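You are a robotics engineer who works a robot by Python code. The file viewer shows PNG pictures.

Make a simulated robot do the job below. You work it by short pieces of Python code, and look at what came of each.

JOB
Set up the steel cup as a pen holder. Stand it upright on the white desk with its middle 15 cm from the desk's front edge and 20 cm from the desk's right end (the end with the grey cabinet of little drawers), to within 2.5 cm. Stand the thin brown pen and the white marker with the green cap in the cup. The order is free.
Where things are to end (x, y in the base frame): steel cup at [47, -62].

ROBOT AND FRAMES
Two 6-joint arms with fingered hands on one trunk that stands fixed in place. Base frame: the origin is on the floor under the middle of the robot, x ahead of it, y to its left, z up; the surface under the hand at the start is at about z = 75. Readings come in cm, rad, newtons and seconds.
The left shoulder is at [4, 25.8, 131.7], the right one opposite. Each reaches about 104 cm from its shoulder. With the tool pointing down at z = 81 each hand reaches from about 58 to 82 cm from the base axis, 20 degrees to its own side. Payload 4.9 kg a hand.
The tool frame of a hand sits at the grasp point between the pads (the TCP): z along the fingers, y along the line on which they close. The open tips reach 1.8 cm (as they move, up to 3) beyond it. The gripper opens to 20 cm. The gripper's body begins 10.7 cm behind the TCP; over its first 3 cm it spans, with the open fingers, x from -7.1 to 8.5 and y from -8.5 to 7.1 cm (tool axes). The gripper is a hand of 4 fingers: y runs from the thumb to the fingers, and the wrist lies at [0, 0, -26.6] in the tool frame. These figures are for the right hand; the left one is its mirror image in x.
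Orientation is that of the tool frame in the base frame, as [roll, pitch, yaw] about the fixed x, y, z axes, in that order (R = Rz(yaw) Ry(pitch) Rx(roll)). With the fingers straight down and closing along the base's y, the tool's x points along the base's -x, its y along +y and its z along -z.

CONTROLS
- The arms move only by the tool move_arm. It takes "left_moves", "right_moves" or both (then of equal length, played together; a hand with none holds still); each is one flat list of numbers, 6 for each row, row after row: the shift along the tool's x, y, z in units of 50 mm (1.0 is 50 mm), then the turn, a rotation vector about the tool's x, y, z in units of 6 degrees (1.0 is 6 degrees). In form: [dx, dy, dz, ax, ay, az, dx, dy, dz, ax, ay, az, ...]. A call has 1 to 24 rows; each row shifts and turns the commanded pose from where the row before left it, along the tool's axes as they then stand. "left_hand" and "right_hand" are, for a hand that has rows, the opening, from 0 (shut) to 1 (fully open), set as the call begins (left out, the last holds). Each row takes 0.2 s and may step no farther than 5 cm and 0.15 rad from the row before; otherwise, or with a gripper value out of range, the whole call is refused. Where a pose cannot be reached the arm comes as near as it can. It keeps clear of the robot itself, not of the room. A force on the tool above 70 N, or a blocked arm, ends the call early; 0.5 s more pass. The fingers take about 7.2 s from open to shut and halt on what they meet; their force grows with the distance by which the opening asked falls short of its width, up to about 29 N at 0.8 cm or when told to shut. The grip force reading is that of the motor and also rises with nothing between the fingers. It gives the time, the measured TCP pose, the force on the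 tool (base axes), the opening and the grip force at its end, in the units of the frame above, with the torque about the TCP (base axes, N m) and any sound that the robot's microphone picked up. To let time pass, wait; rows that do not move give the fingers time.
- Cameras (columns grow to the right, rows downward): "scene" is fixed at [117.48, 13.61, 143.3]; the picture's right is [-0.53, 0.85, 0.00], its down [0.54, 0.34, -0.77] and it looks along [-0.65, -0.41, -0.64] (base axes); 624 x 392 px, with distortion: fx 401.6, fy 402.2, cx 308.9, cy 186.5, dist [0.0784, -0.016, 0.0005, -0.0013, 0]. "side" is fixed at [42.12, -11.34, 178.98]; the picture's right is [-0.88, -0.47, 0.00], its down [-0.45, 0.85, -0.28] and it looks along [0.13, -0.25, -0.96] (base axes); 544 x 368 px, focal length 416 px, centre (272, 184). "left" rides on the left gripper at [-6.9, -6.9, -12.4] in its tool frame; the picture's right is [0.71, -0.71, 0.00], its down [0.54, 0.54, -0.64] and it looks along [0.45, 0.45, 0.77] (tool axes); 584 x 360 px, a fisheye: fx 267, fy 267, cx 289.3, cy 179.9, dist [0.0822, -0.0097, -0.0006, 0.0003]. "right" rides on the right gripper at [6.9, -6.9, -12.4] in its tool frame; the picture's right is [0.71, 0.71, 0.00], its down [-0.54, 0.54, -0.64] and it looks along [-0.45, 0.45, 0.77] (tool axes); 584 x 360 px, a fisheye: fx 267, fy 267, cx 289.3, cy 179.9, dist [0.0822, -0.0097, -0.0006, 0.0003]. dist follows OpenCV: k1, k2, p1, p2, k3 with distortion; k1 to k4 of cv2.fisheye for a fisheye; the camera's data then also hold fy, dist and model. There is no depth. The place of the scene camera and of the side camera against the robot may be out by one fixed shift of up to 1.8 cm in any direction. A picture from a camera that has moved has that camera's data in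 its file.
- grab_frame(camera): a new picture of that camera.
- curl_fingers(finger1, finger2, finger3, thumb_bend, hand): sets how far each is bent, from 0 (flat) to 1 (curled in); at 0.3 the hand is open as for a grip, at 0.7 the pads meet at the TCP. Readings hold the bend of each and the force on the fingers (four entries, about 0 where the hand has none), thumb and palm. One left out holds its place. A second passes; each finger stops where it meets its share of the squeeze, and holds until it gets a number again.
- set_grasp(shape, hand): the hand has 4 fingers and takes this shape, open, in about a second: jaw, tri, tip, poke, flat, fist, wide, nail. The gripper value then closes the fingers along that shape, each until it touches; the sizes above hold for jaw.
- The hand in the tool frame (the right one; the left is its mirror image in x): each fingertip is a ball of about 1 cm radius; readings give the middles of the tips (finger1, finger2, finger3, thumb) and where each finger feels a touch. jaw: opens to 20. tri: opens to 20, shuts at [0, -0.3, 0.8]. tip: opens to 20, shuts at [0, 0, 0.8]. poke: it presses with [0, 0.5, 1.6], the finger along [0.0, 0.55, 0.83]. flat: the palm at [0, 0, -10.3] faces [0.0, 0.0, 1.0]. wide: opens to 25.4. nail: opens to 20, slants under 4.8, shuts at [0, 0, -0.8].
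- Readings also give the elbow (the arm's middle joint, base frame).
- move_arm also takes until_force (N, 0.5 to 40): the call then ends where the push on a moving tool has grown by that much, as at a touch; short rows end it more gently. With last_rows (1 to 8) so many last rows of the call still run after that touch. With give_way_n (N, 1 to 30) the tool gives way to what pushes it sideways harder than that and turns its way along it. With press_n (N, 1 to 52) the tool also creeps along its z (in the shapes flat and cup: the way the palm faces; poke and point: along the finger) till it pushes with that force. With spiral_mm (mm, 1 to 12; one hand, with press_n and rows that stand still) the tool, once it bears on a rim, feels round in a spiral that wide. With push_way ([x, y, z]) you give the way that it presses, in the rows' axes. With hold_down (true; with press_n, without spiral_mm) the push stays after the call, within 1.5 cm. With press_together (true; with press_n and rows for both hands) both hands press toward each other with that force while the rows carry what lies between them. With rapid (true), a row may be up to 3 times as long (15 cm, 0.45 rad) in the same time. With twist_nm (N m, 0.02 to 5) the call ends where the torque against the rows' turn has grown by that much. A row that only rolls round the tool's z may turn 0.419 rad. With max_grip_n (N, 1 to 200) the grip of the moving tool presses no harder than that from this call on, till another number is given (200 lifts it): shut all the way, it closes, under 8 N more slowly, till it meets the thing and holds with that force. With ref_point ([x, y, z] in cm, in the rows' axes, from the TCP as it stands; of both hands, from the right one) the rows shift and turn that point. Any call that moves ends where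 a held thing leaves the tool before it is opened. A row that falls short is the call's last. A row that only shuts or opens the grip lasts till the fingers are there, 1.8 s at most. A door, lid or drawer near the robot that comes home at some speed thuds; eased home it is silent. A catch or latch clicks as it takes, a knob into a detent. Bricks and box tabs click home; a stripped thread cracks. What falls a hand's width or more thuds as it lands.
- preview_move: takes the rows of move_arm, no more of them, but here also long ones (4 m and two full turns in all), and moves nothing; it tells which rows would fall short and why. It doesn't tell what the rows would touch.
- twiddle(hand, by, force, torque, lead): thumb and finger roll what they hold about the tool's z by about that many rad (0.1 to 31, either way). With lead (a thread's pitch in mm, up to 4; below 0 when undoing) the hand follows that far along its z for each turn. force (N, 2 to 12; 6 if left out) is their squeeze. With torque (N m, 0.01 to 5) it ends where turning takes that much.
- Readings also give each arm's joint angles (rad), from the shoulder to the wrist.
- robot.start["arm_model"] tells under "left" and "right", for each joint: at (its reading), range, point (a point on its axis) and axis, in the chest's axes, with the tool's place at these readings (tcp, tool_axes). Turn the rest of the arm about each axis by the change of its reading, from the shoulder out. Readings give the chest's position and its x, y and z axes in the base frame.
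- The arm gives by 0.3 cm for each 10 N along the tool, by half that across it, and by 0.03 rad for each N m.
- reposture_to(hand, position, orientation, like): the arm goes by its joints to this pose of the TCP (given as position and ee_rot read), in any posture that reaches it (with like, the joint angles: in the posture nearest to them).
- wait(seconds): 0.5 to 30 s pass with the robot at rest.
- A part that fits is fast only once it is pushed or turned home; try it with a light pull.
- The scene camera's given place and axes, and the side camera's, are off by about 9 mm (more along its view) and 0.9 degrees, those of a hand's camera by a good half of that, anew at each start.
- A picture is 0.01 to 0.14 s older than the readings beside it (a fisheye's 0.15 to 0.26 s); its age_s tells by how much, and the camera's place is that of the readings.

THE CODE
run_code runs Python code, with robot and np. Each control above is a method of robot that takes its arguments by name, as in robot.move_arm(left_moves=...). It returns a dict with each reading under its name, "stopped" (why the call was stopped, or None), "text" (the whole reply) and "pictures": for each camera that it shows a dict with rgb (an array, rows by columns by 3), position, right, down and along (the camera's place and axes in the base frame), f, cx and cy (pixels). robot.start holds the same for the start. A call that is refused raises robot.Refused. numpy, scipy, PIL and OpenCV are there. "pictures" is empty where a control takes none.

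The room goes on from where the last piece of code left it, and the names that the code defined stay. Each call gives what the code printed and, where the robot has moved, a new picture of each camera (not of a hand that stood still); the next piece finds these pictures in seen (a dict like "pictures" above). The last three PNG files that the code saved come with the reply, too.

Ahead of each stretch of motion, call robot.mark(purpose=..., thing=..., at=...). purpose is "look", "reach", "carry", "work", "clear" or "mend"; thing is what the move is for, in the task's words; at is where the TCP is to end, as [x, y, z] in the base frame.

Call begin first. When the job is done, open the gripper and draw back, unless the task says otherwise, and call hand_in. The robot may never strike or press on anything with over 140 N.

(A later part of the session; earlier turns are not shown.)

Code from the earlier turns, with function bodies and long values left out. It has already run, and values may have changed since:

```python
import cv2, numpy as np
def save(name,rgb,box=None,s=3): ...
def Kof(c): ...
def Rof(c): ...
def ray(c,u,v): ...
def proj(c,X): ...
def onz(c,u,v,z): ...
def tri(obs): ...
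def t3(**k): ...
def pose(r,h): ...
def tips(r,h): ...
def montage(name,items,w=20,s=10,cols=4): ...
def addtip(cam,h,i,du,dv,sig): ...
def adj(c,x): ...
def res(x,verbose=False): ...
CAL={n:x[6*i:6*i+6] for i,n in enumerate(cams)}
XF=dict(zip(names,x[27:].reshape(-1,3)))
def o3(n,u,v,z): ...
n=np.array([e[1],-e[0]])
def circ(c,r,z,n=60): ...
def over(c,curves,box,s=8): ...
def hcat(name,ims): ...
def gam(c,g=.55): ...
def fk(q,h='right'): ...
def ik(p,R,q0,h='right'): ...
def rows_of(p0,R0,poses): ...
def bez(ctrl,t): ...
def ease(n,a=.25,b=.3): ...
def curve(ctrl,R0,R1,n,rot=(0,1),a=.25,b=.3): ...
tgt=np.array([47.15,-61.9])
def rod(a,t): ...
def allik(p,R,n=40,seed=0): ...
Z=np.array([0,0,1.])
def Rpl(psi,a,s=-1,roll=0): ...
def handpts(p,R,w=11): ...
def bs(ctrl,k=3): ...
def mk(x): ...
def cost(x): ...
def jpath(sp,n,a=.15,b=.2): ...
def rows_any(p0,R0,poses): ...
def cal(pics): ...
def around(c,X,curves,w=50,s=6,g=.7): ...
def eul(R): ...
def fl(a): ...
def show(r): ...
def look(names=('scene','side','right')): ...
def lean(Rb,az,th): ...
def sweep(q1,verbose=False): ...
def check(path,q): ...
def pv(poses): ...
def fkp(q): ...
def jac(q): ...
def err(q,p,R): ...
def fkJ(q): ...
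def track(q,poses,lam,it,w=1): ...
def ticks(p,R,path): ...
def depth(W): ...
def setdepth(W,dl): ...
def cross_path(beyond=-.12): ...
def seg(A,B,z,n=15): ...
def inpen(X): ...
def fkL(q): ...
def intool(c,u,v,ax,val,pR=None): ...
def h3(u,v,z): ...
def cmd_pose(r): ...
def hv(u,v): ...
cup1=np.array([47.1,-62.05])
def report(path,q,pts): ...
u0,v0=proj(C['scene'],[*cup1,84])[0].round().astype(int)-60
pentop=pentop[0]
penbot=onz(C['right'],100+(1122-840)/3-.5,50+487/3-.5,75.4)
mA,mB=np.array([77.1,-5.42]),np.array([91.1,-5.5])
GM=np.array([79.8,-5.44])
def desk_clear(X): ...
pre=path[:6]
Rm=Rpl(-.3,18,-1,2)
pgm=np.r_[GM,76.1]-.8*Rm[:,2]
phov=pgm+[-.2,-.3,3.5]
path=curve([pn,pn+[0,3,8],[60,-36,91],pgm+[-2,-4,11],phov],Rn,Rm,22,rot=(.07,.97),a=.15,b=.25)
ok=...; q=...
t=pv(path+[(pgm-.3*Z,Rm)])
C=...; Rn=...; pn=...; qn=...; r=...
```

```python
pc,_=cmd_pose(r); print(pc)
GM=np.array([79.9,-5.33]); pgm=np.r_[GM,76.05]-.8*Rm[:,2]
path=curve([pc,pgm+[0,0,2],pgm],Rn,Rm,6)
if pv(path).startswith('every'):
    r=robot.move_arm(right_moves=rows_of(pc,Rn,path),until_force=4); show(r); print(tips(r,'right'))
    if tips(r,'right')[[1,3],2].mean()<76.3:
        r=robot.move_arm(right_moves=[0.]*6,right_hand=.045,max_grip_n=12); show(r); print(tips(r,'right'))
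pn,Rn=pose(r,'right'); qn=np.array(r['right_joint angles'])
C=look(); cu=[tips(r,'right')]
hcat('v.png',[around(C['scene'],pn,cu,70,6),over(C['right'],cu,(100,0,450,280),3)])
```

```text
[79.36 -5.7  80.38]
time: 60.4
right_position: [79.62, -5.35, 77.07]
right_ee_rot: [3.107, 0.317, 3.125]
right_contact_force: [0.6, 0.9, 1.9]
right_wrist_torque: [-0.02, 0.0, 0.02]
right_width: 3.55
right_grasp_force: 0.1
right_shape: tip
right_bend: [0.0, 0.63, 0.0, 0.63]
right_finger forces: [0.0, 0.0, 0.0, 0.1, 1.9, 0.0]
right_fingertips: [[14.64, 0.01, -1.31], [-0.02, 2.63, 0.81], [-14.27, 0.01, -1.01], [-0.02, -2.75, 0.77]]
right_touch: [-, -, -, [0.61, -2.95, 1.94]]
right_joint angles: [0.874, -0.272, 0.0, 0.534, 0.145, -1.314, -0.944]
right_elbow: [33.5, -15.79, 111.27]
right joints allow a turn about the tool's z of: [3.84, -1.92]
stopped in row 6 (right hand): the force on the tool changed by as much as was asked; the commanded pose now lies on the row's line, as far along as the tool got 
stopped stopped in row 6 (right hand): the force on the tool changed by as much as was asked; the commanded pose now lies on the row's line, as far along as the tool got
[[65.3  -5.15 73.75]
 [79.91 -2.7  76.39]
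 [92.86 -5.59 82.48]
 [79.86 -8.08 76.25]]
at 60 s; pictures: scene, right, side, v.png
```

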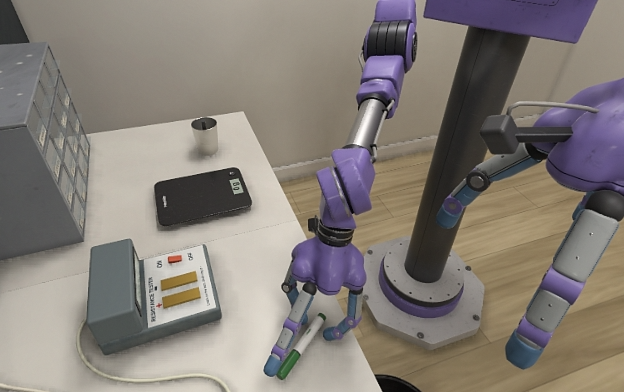

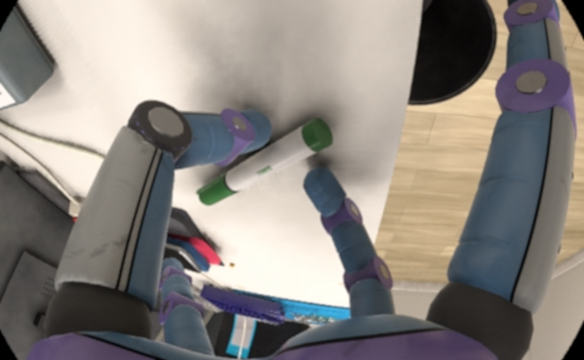

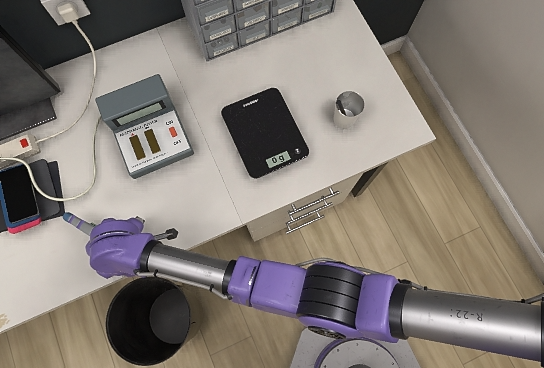

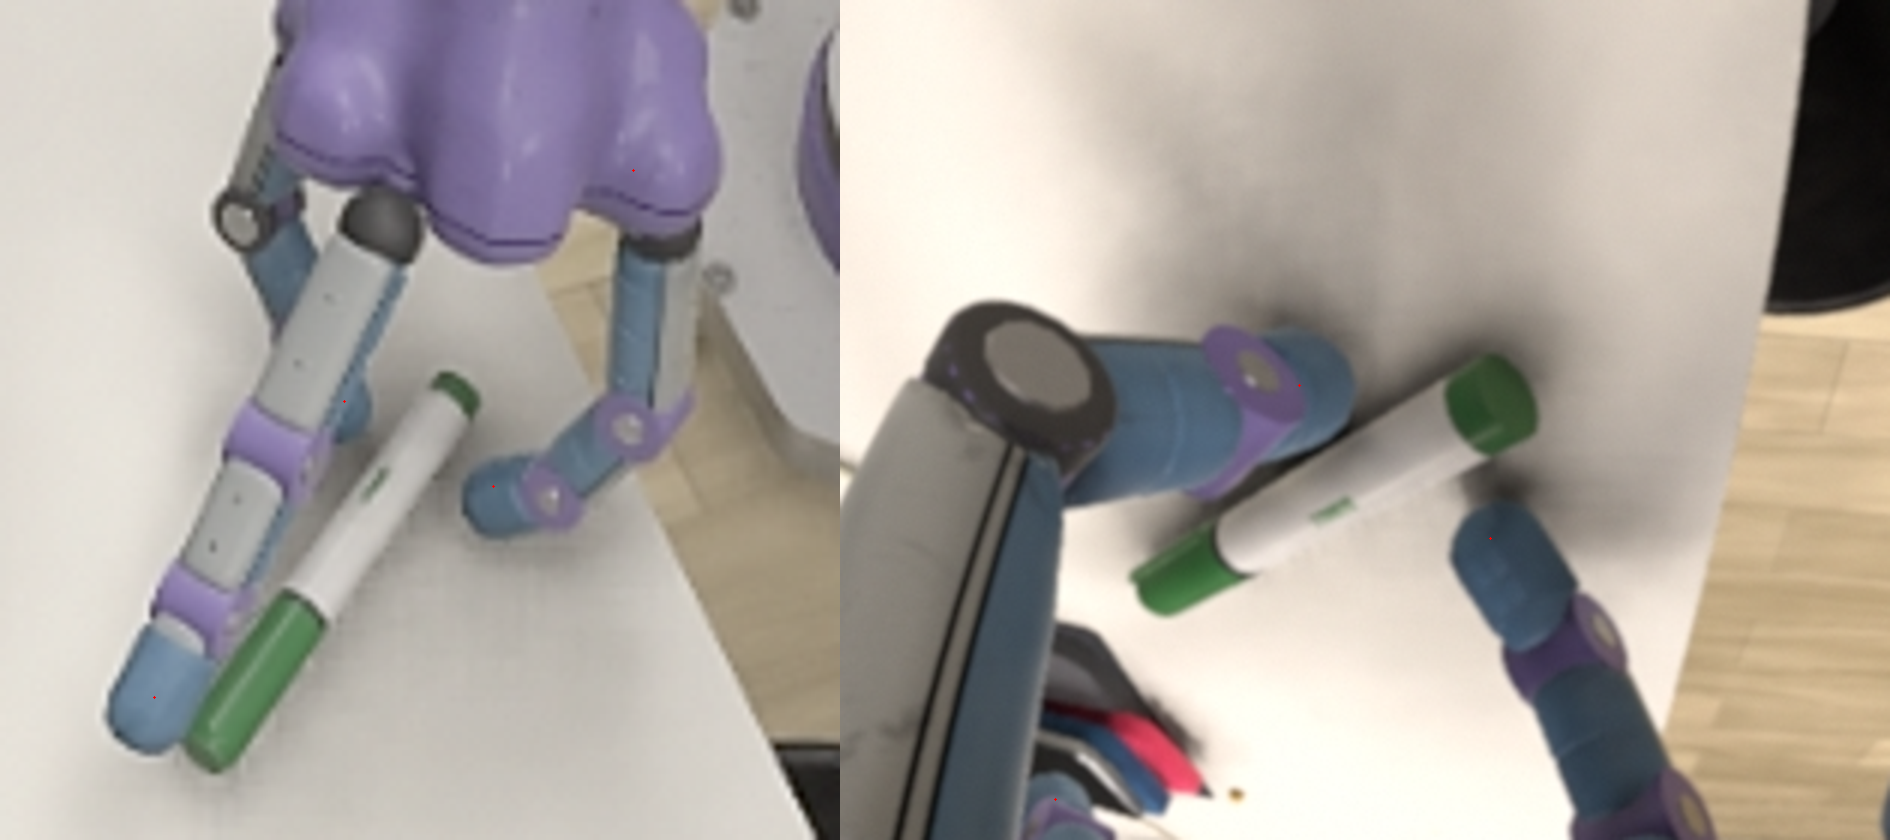

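```python
r=robot.move_arm(right_moves=[0.]*6,right_hand=.045,max_grip_n=12); show(r); print(tips(r,'right'))
pn,Rn=pose(r,'right'); qn=np.array(r['right_joint angles'])
C=look(); cu=[tips(r,'right')]
hcat('v.png',[around(C['scene'],pn,cu,70,6),over(C['right'],cu,(100,0,450,280),3)])
```

```text
time: 61.8
right_position: [79.61, -5.36, 77.01]
right_ee_rot: [3.105, 0.317, 3.125]
right_contact_force: [-0.5, 0.7, 1.8]
right_mean force: [-0.13, -0.06, 1.76]
right_wrist_torque: [-0.01, 0.02, -0.02]
right_width: 1.35
right_grasp_force: 5.1
right_shape: tip
right_bend: [0.18, 0.68, 0.17, 0.67]
right_finger forces: [0.0, 4.5, 0.1, 0.0, 4.2, 0.0]
right_fingertips: [[12.8, 0.02, 0.1], [0.08, 1.55, 0.74], [-12.78, -0.06, 0.06], [-0.06, -1.48, 0.84]]
right_touch: [-, [0.06, 0.77, 0.87], -, [0.08, -0.85, 0.99]]
right_joint angles: [0.869, -0.271, 0.0, 0.545, 0.148, -1.318, -0.944]
right_elbow: [33.6, -16.03, 110.99]
right joints allow a turn about the tool's z of: [3.84, -1.92] 
stopped None
[[67.48 -5.14 72.93]
 [79.77 -3.79 76.34]
 [91.77 -5.62 80.93]
 [79.92 -6.81 76.18]]
at 62 s; pictures: scene, right, side, v.png
```

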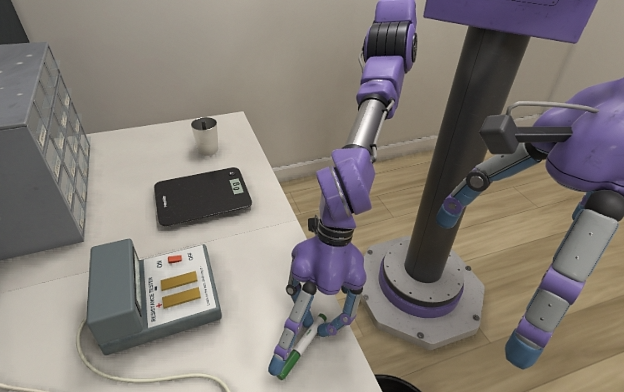

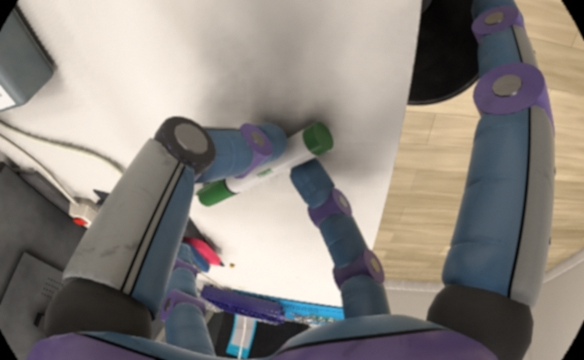

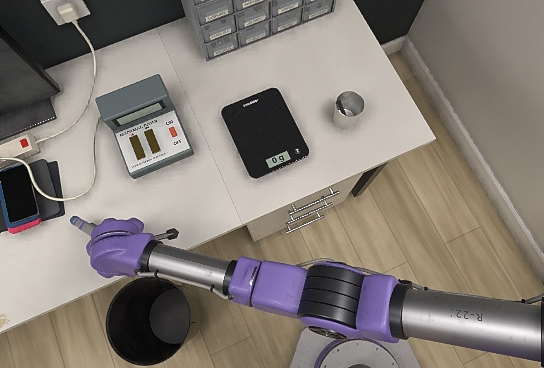

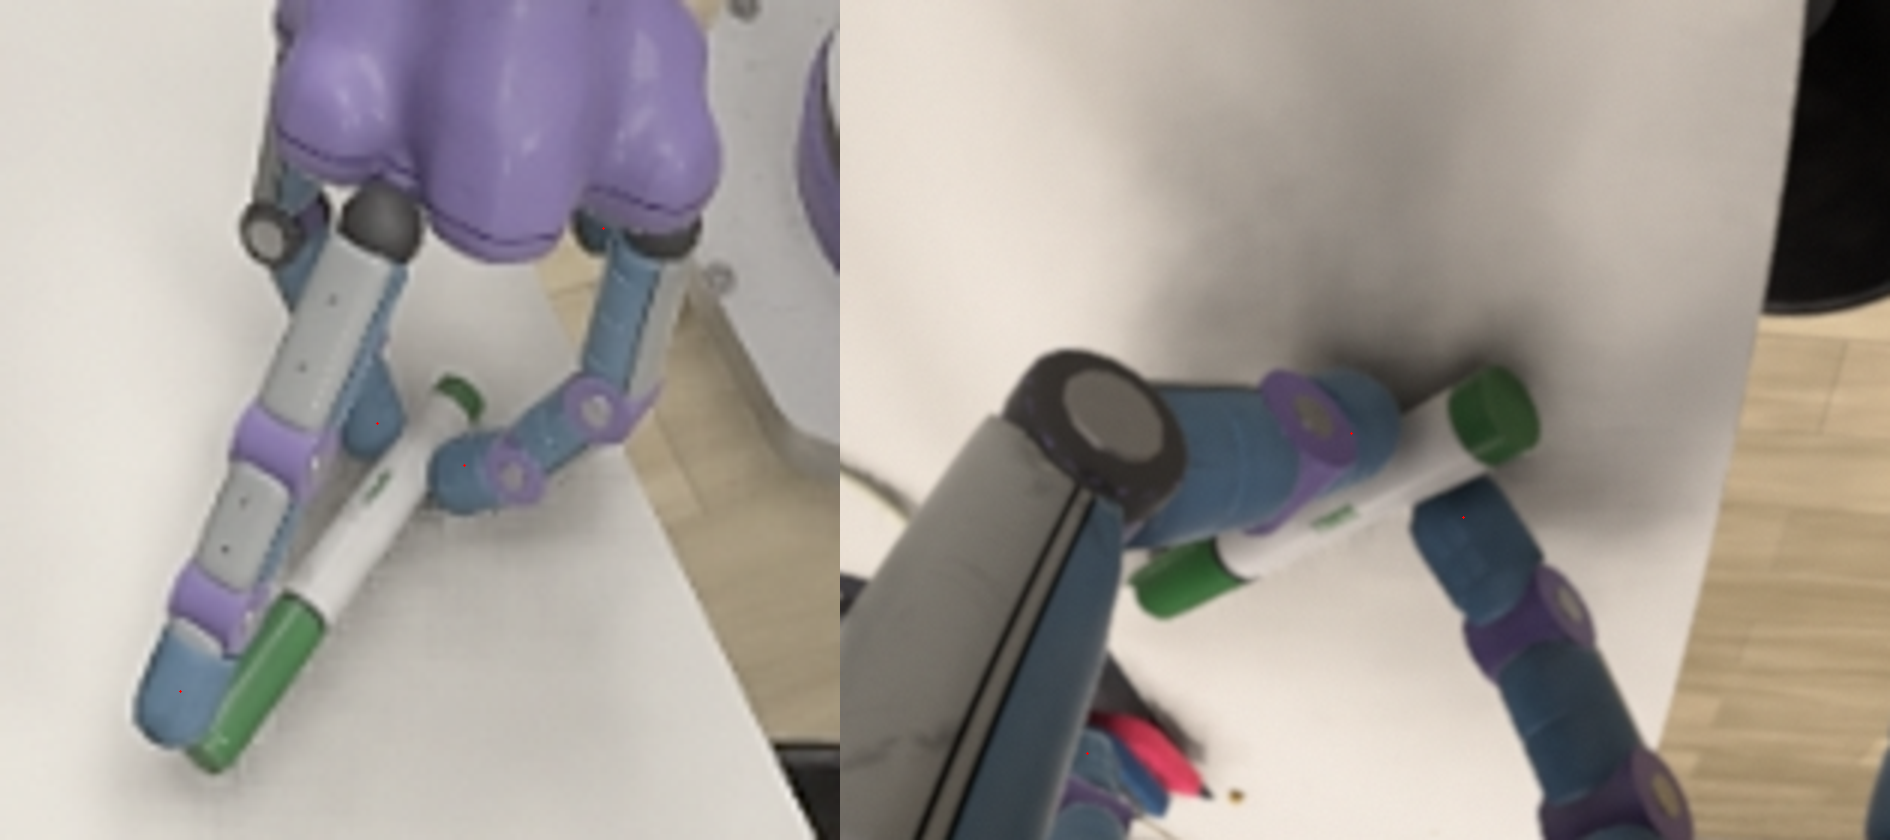

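```python
path=[(pn+[0,-.05*h,h],Rn) for h in (0,.6,1.4,2.2,3.1,4.0,4.8)]
t=pv(path); print(t)
if t.startswith('every'):
    robot.mark(purpose='carry',thing='white marker with the green cap',at=[46.5,-64,87])
    r=robot.move_arm(right_moves=rows_of(pn,Rn,path),right_hand=0,max_grip_n=8); show(r)
pn,Rn=pose(r,'right'); qn=np.array(r['right_joint angles'])
C=look(); cu=[tips(r,'right')]
hcat('v.png',[around(C['scene'],pn,cu,70,6),over(C['right'],cu,(100,0,450,280),3)])
cu=[circ(cup1,3.55,83.95),np.linspace(penbot,pentop,6)]
hcat('cup.png',[around(C['scene'],[*tgt,80],cu,30,12),around(C['side'],[*tgt,80],cu,30,12)])
```

```text
every row is in reach
time: 63.7
right_position: [79.61, -5.54, 81.89]
right_ee_rot: [3.105, 0.317, 3.125]
right_contact_force: [0.7, -0.7, 0.1]
right_wrist_torque: [0.01, -0.02, 0.0]
right_width: 0.53
right_grasp_force: 0.0
right_shape: tip
right_bend: [0.0, 0.69, 0.01, 0.69]
right_finger forces: [0.1, 0.1, 0.0, 0.0, 0.0, 0.1]
right_fingertips: [[14.01, -0.02, -0.81], [0.03, 1.18, 0.74], [-13.85, 0.03, -0.72], [0.02, -1.16, 0.78]]
right_joint angles: [0.826, -0.286, 0.0, 0.737, 0.208, -1.503, -0.908]
right_elbow: [32.57, -15.45, 109.83]
right joints allow a turn about the tool's z of: [3.84, -2.094]
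stopped in row 7 (right hand): the held thing left the tool; the commanded pose is now the measured one 
stopped stopped in row 7 (right hand): the held thing left the tool; the commanded pose is now the measured one
at 64 s; pictures: scene, right, side, v.png, cup.png
```

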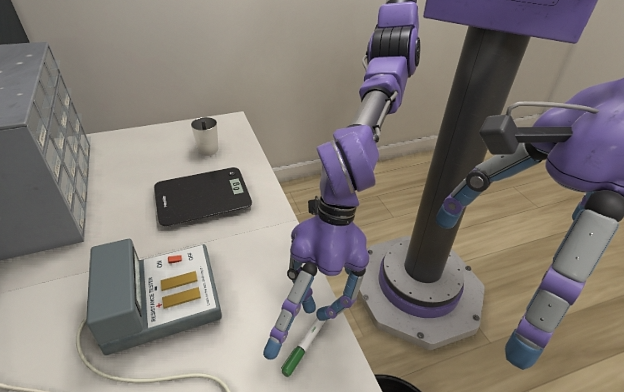

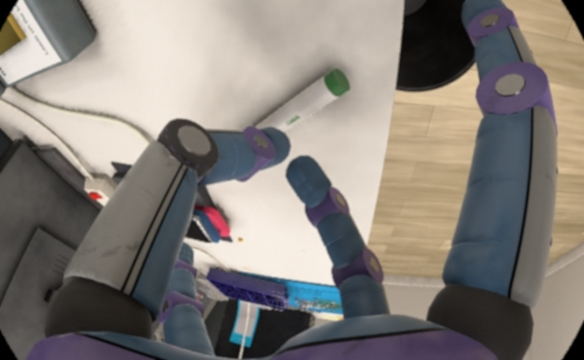

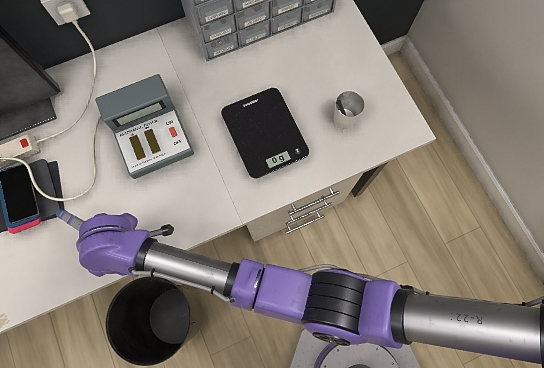

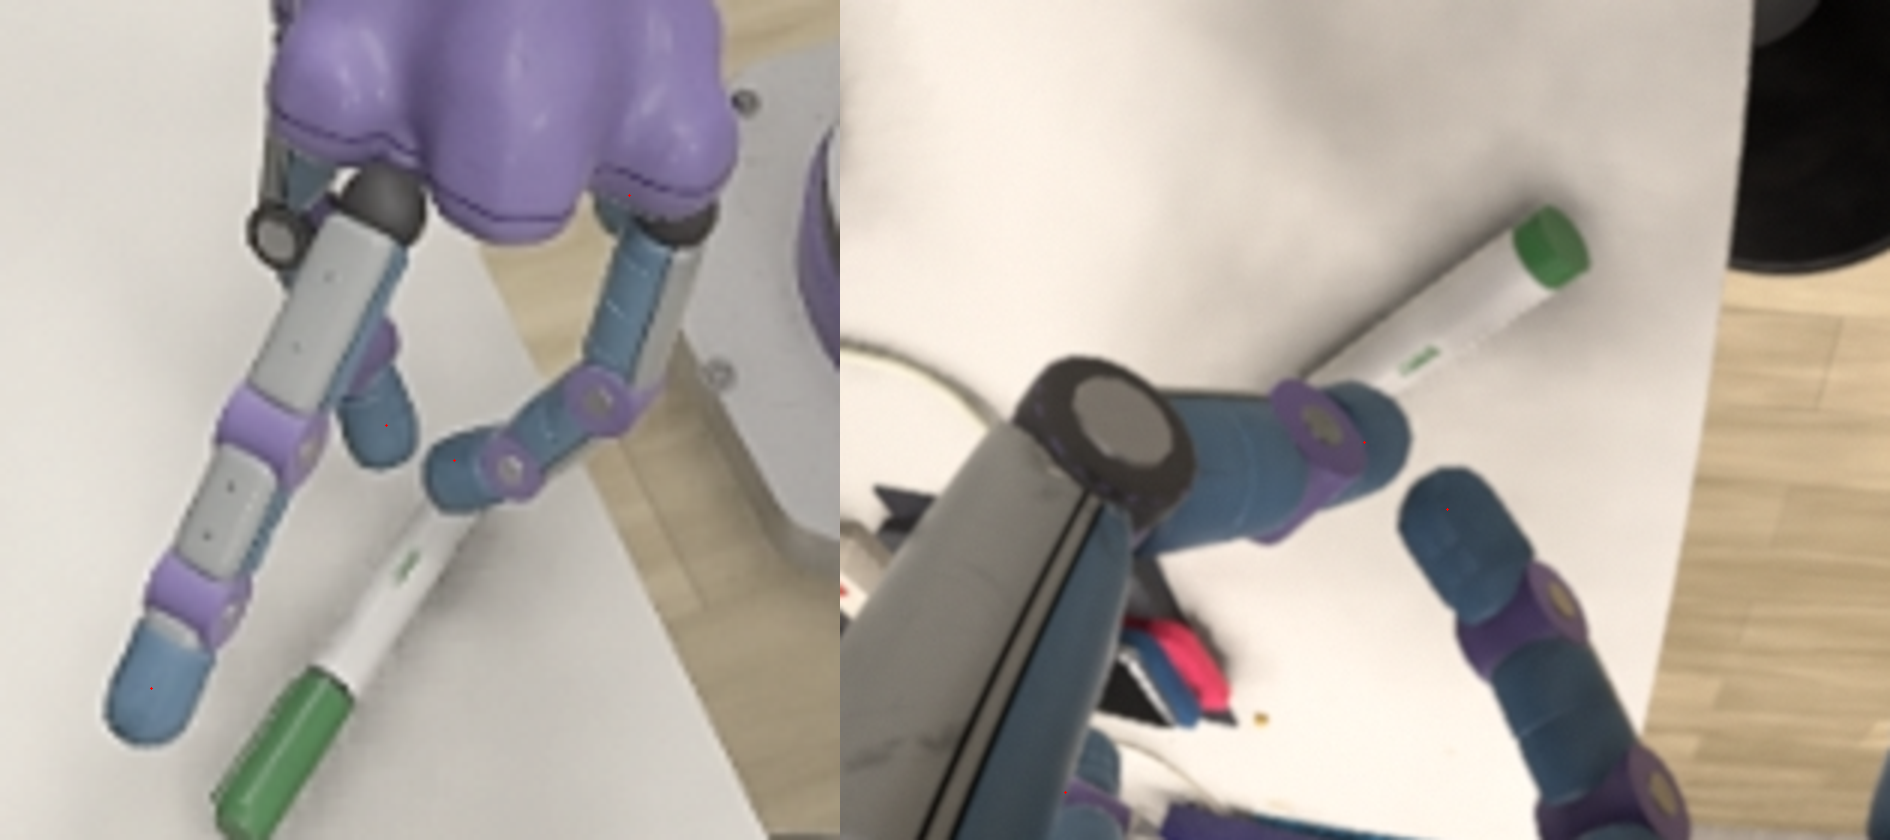

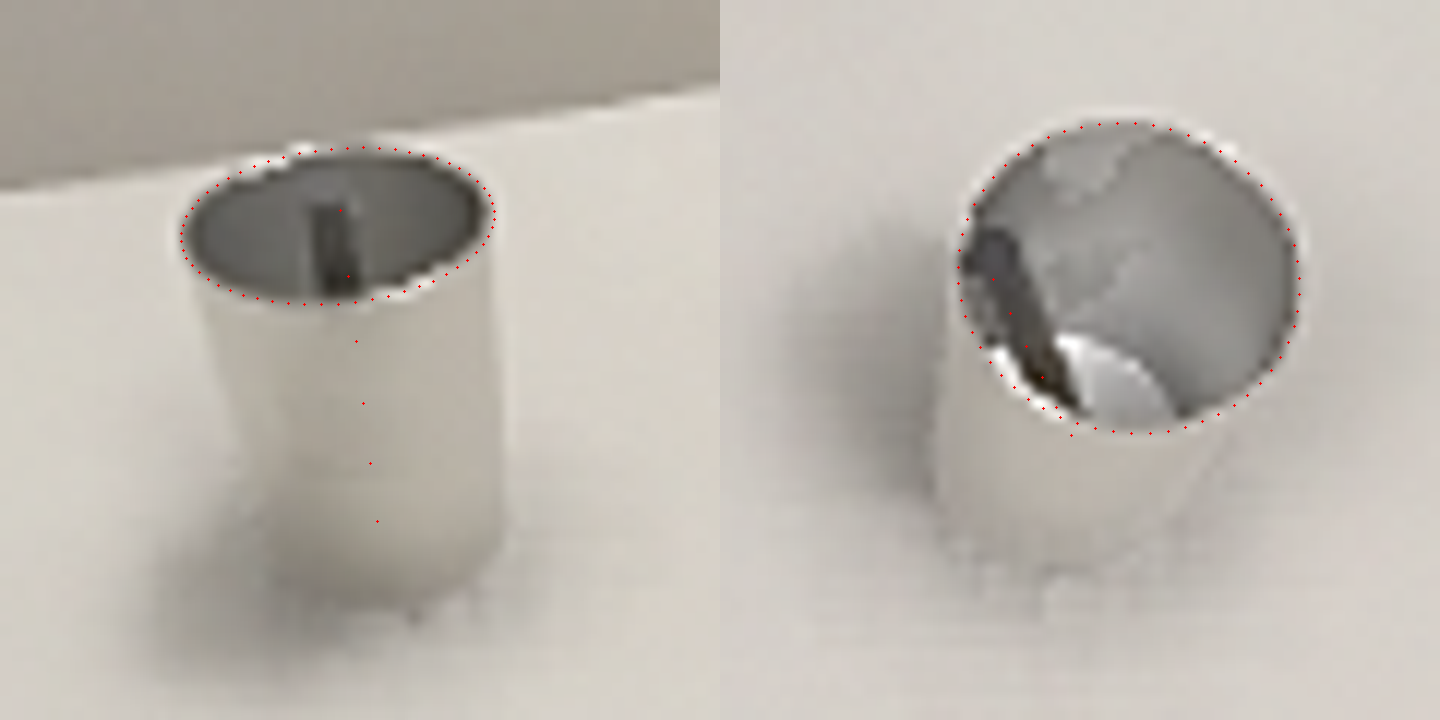

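```python
def avg(n_,k=12):
    fs=[robot.grab_frame(camera=n_)['pictures'][n_] for _ in range(k)]; c=adj(fs[0],CAL[n_]); c['rgb']=np.mean([f['rgb'] for f in fs],0); return c
us,vs=proj(C['scene'],[*tgt,80])[0].round().astype(int)-30; ud,vd=proj(C['side'],[*tgt,80])[0].round().astype(int)-30
print('top',tri([(C['scene'],us+327/12-.5,vs+194/12-.5),(C['side'],ud+(992-720)/12-.5,vd+250/12-.5)]))
print('dot',onz(C['scene'],us+413/12-.5,vs+617/12-.5,75))
A={n_:avg(n_) for n_ in ('scene','side')}
hcat('cup.png',[around(A['scene'],[*tgt,80],[],25,16,1),around(A['side'],[*tgt,80],[],25,16,.8)])
print('marker',onz(C['right'],*hv(1567,237),75.9),onz(C['right'],*hv(1340,390),75.9),onz(C['scene'],285.5,374,75.9))
save('m.png',A['scene']['rgb'],(250,290,370,392),8)
```

```text
top (array([ 49.59, -59.64,  86.81]), [0.1, 0.1])
dot [ 49.22 -59.48  75.  ]
marker [76.23 -5.43 75.9 ] [84.12 -5.51 75.9 ] [90.03 -5.03 75.9 ]
at 64 s; pictures: cup.png, m.png
```

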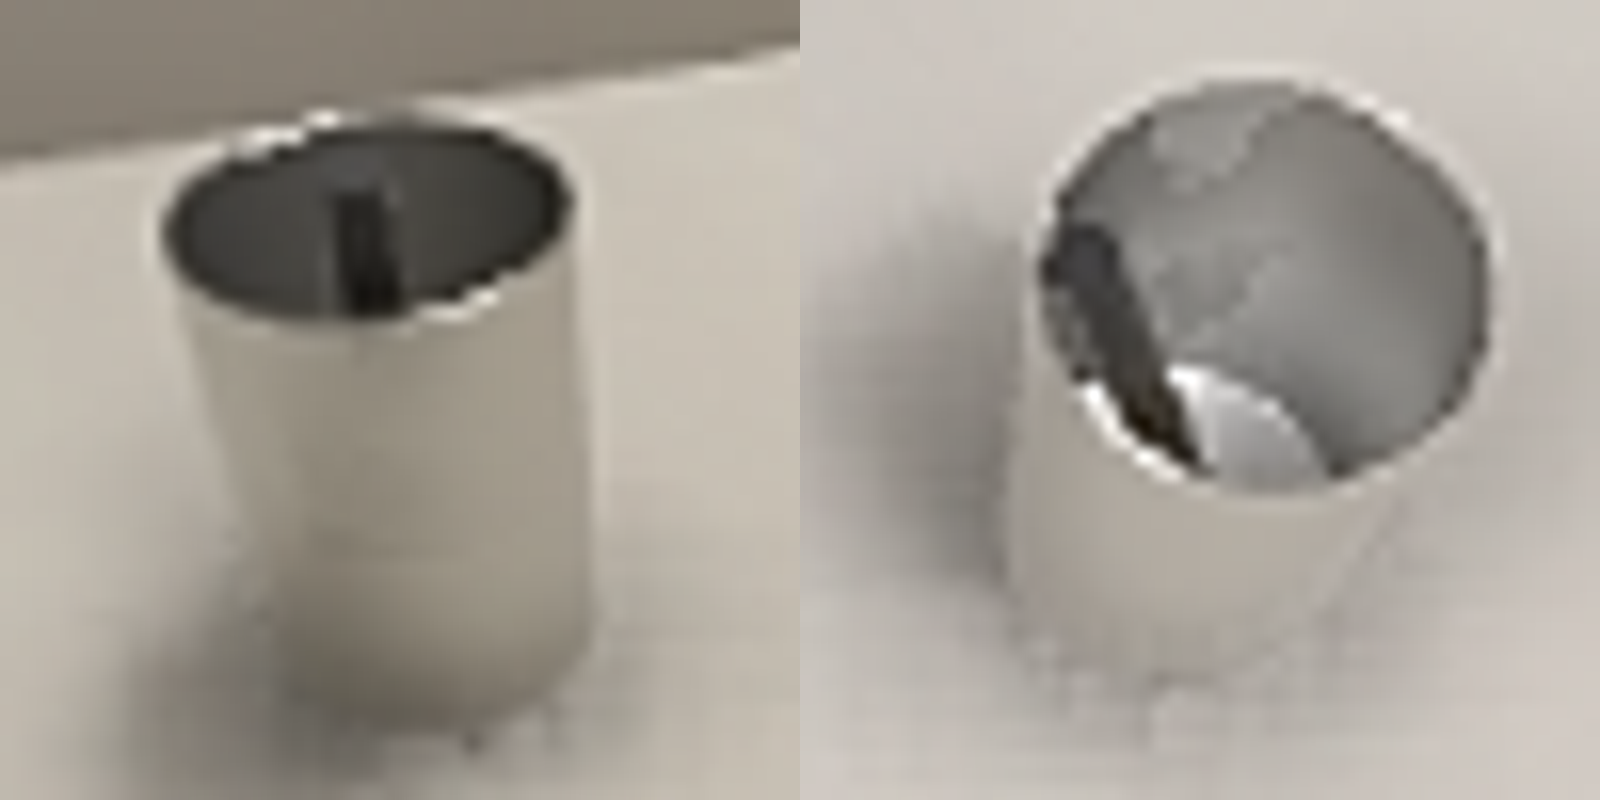

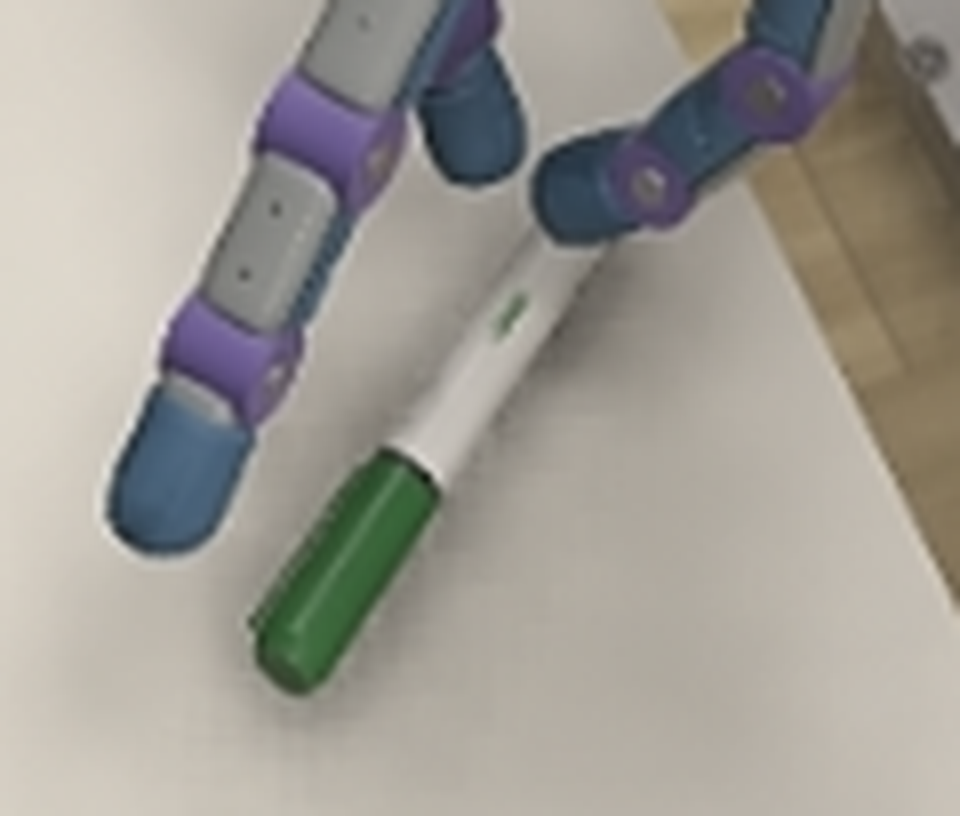

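```python
mA=np.array([76.25,-5.45]); md=np.array([np.cos(np.radians(1)),np.sin(np.radians(1))]); GM=mA+4.5*md
Rm=Rpl(1,19,-1,0); pgm=np.r_[GM,76.1]+.8*Rm[:,2]
for dz in (-.4,0,3,5): q=ik(pgm+dz*Z,Rm,qn)[0]; print(q,q[1]+.235+.27*(q[0]-.55))
pc,_=cmd_pose(r); phov=pgm+2.7*Z
path=curve([pc,phov],Rn,Rm,16)
t=pv(path+[(pgm-.4*Z,Rm)]); print(t)
if t.startswith('every'):
    robot.mark(purpose='mend',thing='white marker with the green cap',at=fl(pgm))
    r=robot.set_grasp(shape='nail',hand='right')
    r=robot.move_arm(right_moves=rows_of(pc,Rn,path),right_hand=.15,max_grip_n=12); show(r); print(tips(r,'right'))
    pn,Rn=pose(r,'right'); qn=np.array(r['right_joint angles'])
    C=look(); cu=[seg(mA,mA+14*md,75.85,6),tips(r,'right')]
    hcat('v.png',[around(C['scene'],pn,cu,70,6),over(C['right'],cu,(100,0,450,280),3)])
```

```text
[ 1.05 -0.27  0.    0.17  0.04 -1.06 -0.98] 0.10356710499645569
[ 1.05 -0.27  0.    0.17  0.04 -1.07 -0.97] 0.10432152587750793
[ 0.95 -0.28  0.    0.43  0.11 -1.27 -0.95] 0.0661189693587476
[ 0.91 -0.28  0.    0.55  0.14 -1.37 -0.94] 0.04909998574510206
right hand would fall short: row 17 (row 17: the arm is stretched; short by 1.1 cm and 0.0 rad; no clear posture reaches the last pose from here)
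at 64 s; pictures: scene, side
```

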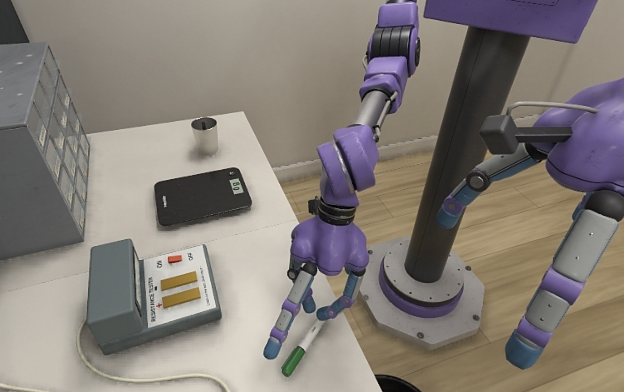

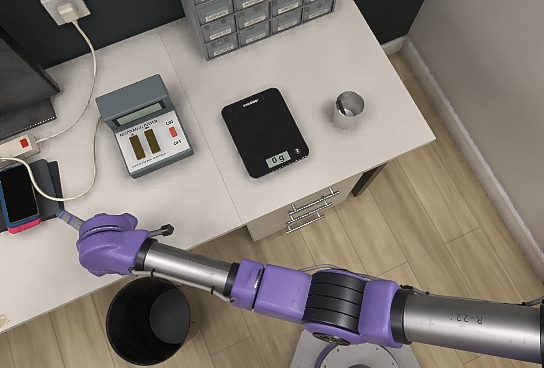

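```python
GM=mA+4.3*md
for a in (21,21.5,22,22.5,23,23.5,24):
    Rm=Rpl(1,a,-1,.5); pgm=np.r_[GM,76.1]+.8*Rm[:,2]; q=ik(pgm-.2*Z,Rm,qn)[0]
    if q[3]>.38: break
print(a,q,[desk_clear(pgm+Rm@t) for t in ([14.5,0,-1.3],[12.8,0,.1],[11.7,0,-2.8],[9.9,0,-6.4])])
for dz in (0,3,5): q=ik(pgm+dz*Z,Rm,qn)[0]; print(q,q[1]+.235+.27*(q[0]-.55))
phov=pgm+2.7*Z; path=curve([pc,phov],Rn,Rm,16)
t=pv(path+[(pgm-.4*Z,Rm)]); print(t)
if t.startswith('every'):
    robot.mark(purpose='mend',thing='white marker with the green cap',at=fl(pgm))
    r=robot.set_grasp(shape='nail',hand='right')
    r=robot.move_arm(right_moves=rows_of(pc,Rn,path),right_hand=.15,max_grip_n=12); show(r); print(tips(r,'right'))
    pn,Rn=pose(r,'right'); qn=np.array(r['right_joint angles'])
    C=look(); cu=[seg(mA,mA+14*md,75.85,6),tips(r,'right')]
    hcat('v.png',[around(C['scene'],pn,cu,70,6),over(C['right'],cu,(100,0,450,280),3)])
```

```text
21.5 [ 0.92 -0.27  0.    0.38  0.04 -1.13 -0.98] [np.float64(3.9394243364666606), np.float64(2.3091966058258833), np.float64(2.3229874150674874), np.float64(3.3599026035976953)]
[ 0.92 -0.27  0.    0.4   0.05 -1.14 -0.98] 0.062441394975684086
[ 0.85 -0.28  0.    0.59  0.09 -1.29 -0.97] 0.03342715968009234
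[ 0.83 -0.29  0.    0.67  0.12 -1.37 -0.96] 0.021084918453250653
every row is in reach
time: 70.8
right_position: [80.8, -5.43, 78.09]
right_ee_rot: [3.13, 0.372, -3.132]
right_contact_force: [0.1, -0.9, -0.6]
right_wrist_torque: [0.02, 0.03, -0.01]
right_width: 3.05
right_grasp_force: 0.1
right_shape: nail
right_bend: [0.0, 0.7, 0.0, 0.59]
right_finger forces: [0.0, 0.0, 0.1, 0.0, 0.1, 0.0]
right_fingertips: [[14.64, -0.04, -1.31], [0.01, 2.47, -0.82], [-14.64, -0.01, -1.32], [0.04, -2.46, -0.89]]
right_joint angles: [0.859, -0.279, 0.0, 0.569, 0.094, -1.278, -0.967]
right_elbow: [33.37, -15.49, 110.58]
right joints allow a turn about the tool's z of: [3.84, -1.92] 
stopped None
[[66.69 -5.62 73.99]
 [80.46 -2.97 78.88]
 [93.96 -5.33 84.64]
 [80.47 -7.9  78.88]]
at 71 s; pictures: scene, right, side, v.png
```

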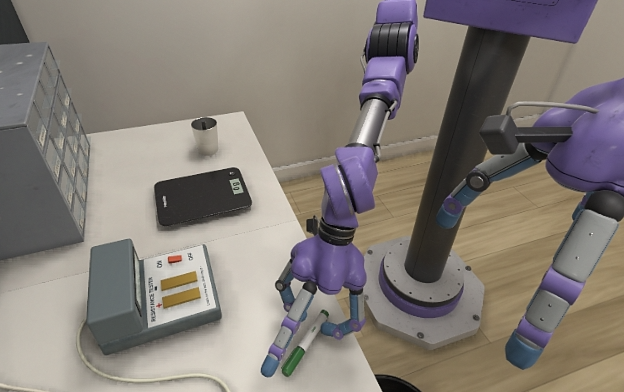

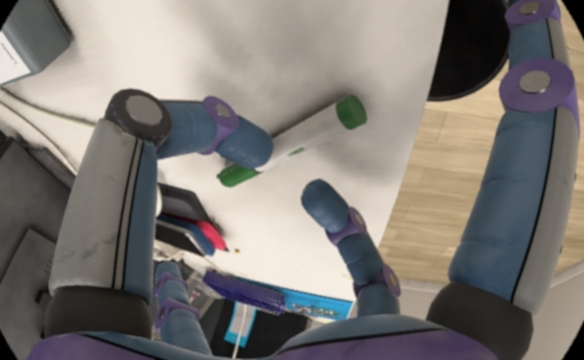

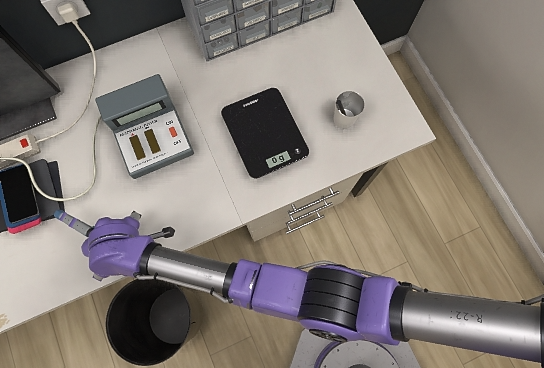

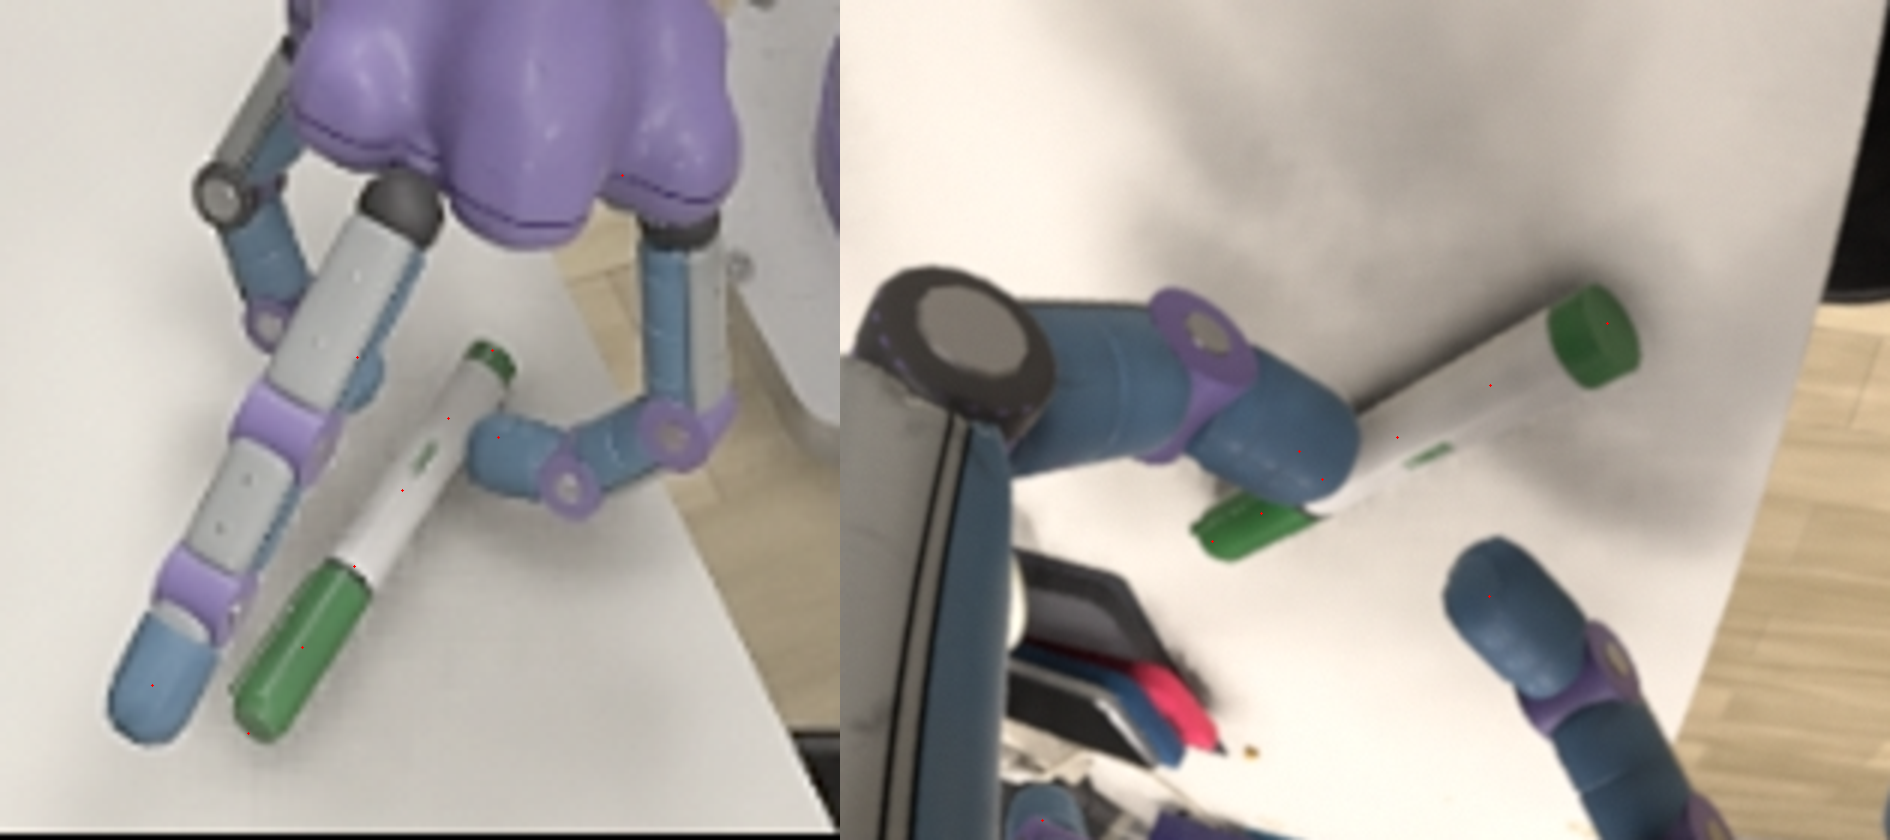

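```python
pc,_=cmd_pose(r)
path=[(pgm+h*Z,Rm) for h in (2.1,1.5,1.0,.6,.35,.15,0,-.15,-.3)]
r=robot.move_arm(right_moves=rows_of(pc,Rn,path),until_force=5); show(r); print(tips(r,'right'))
if tips(r,'right')[[1,3],2].mean()<76.35:
    r=robot.move_arm(right_moves=[0.]*6*5,right_hand=0,max_grip_n=6,press_n=4,push_way=fl(Rm.T@-Z)); show(r); print(tips(r,'right'))
pn,Rn=pose(r,'right'); qn=np.array(r['right_joint angles'])
C=look(); cu=[tips(r,'right')]
hcat('v.png',[around(C['scene'],pn,cu,70,6),over(C['right'],cu,(100,0,450,280),3)])
```

```text
time: 73.3
right_position: [80.89, -5.52, 75.18]
right_ee_rot: [3.137, 0.379, -3.119]
right_contact_force: [0.5, -1.0, 2.4]
right_wrist_torque: [-0.04, -0.01, -0.01]
right_width: 3.09
right_grasp_force: 0.1
right_shape: nail
right_bend: [0.0, 0.7, 0.0, 0.59]
right_finger forces: [0.0, 0.7, 0.0, 0.0, 2.7, 0.0]
right_fingertips: [[14.64, -0.04, -1.31], [-0.01, 2.39, -0.88], [-14.64, -0.01, -1.32], [-0.08, -2.4, -0.83]]
right_touch: [-, [0.58, 1.82, 0.15], -, [0.61, -1.82, 0.17]]
right_joint angles: [0.918, -0.271, 0.0, 0.396, 0.04, -1.134, -0.988]
right_elbow: [34.62, -15.99, 112.58]
right joints allow a turn about the tool's z of: [4.014, -1.92] 
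stopped None
[[66.81 -5.88 70.98]
 [80.52 -3.14 76.01]
 [94.   -5.24 81.82]
 [80.72 -7.93 75.97]]
time: 75.3
right_position: [80.91, -5.4, 75.07]
right_ee_rot: [3.137, 0.377, -3.119]
right_contact_force: [-1.2, -0.8, 4.0]
right_mean force: [-0.71, -0.72, 4.01]
right_wrist_torque: [-0.01, 0.04, 0.03]
right_width: 1.63
right_grasp_force: 6.2
right_shape: nail
right_bend: [0.25, 0.73, 0.2, 0.62]
right_finger forces: [0.0, 6.0, 0.0, 0.0, 7.2, 0.0]
right_fingertips: [[11.69, -0.01, 0.48], [0.0, 1.6, -0.86], [-12.36, 0.02, 0.33], [-0.04, -1.6, -1.02]]
right_touch: [-, [0.11, 0.95, -0.73], -, [0.19, -0.94, -0.67]]
right_joint angles: [0.925, -0.269, 0.0, 0.379, 0.038, -1.124, -0.988]
right_elbow: [34.95, -16.05, 112.45]
right joints allow a turn about the tool's z of: [4.014, -1.92] 
stopped None
[[70.22 -5.65 70.32]
 [80.55 -3.81 75.88]
 [92.52 -5.12 79.31]
 [80.61 -7.01 76.03]]
at 75 s; pictures: scene, right, side, v.png
```

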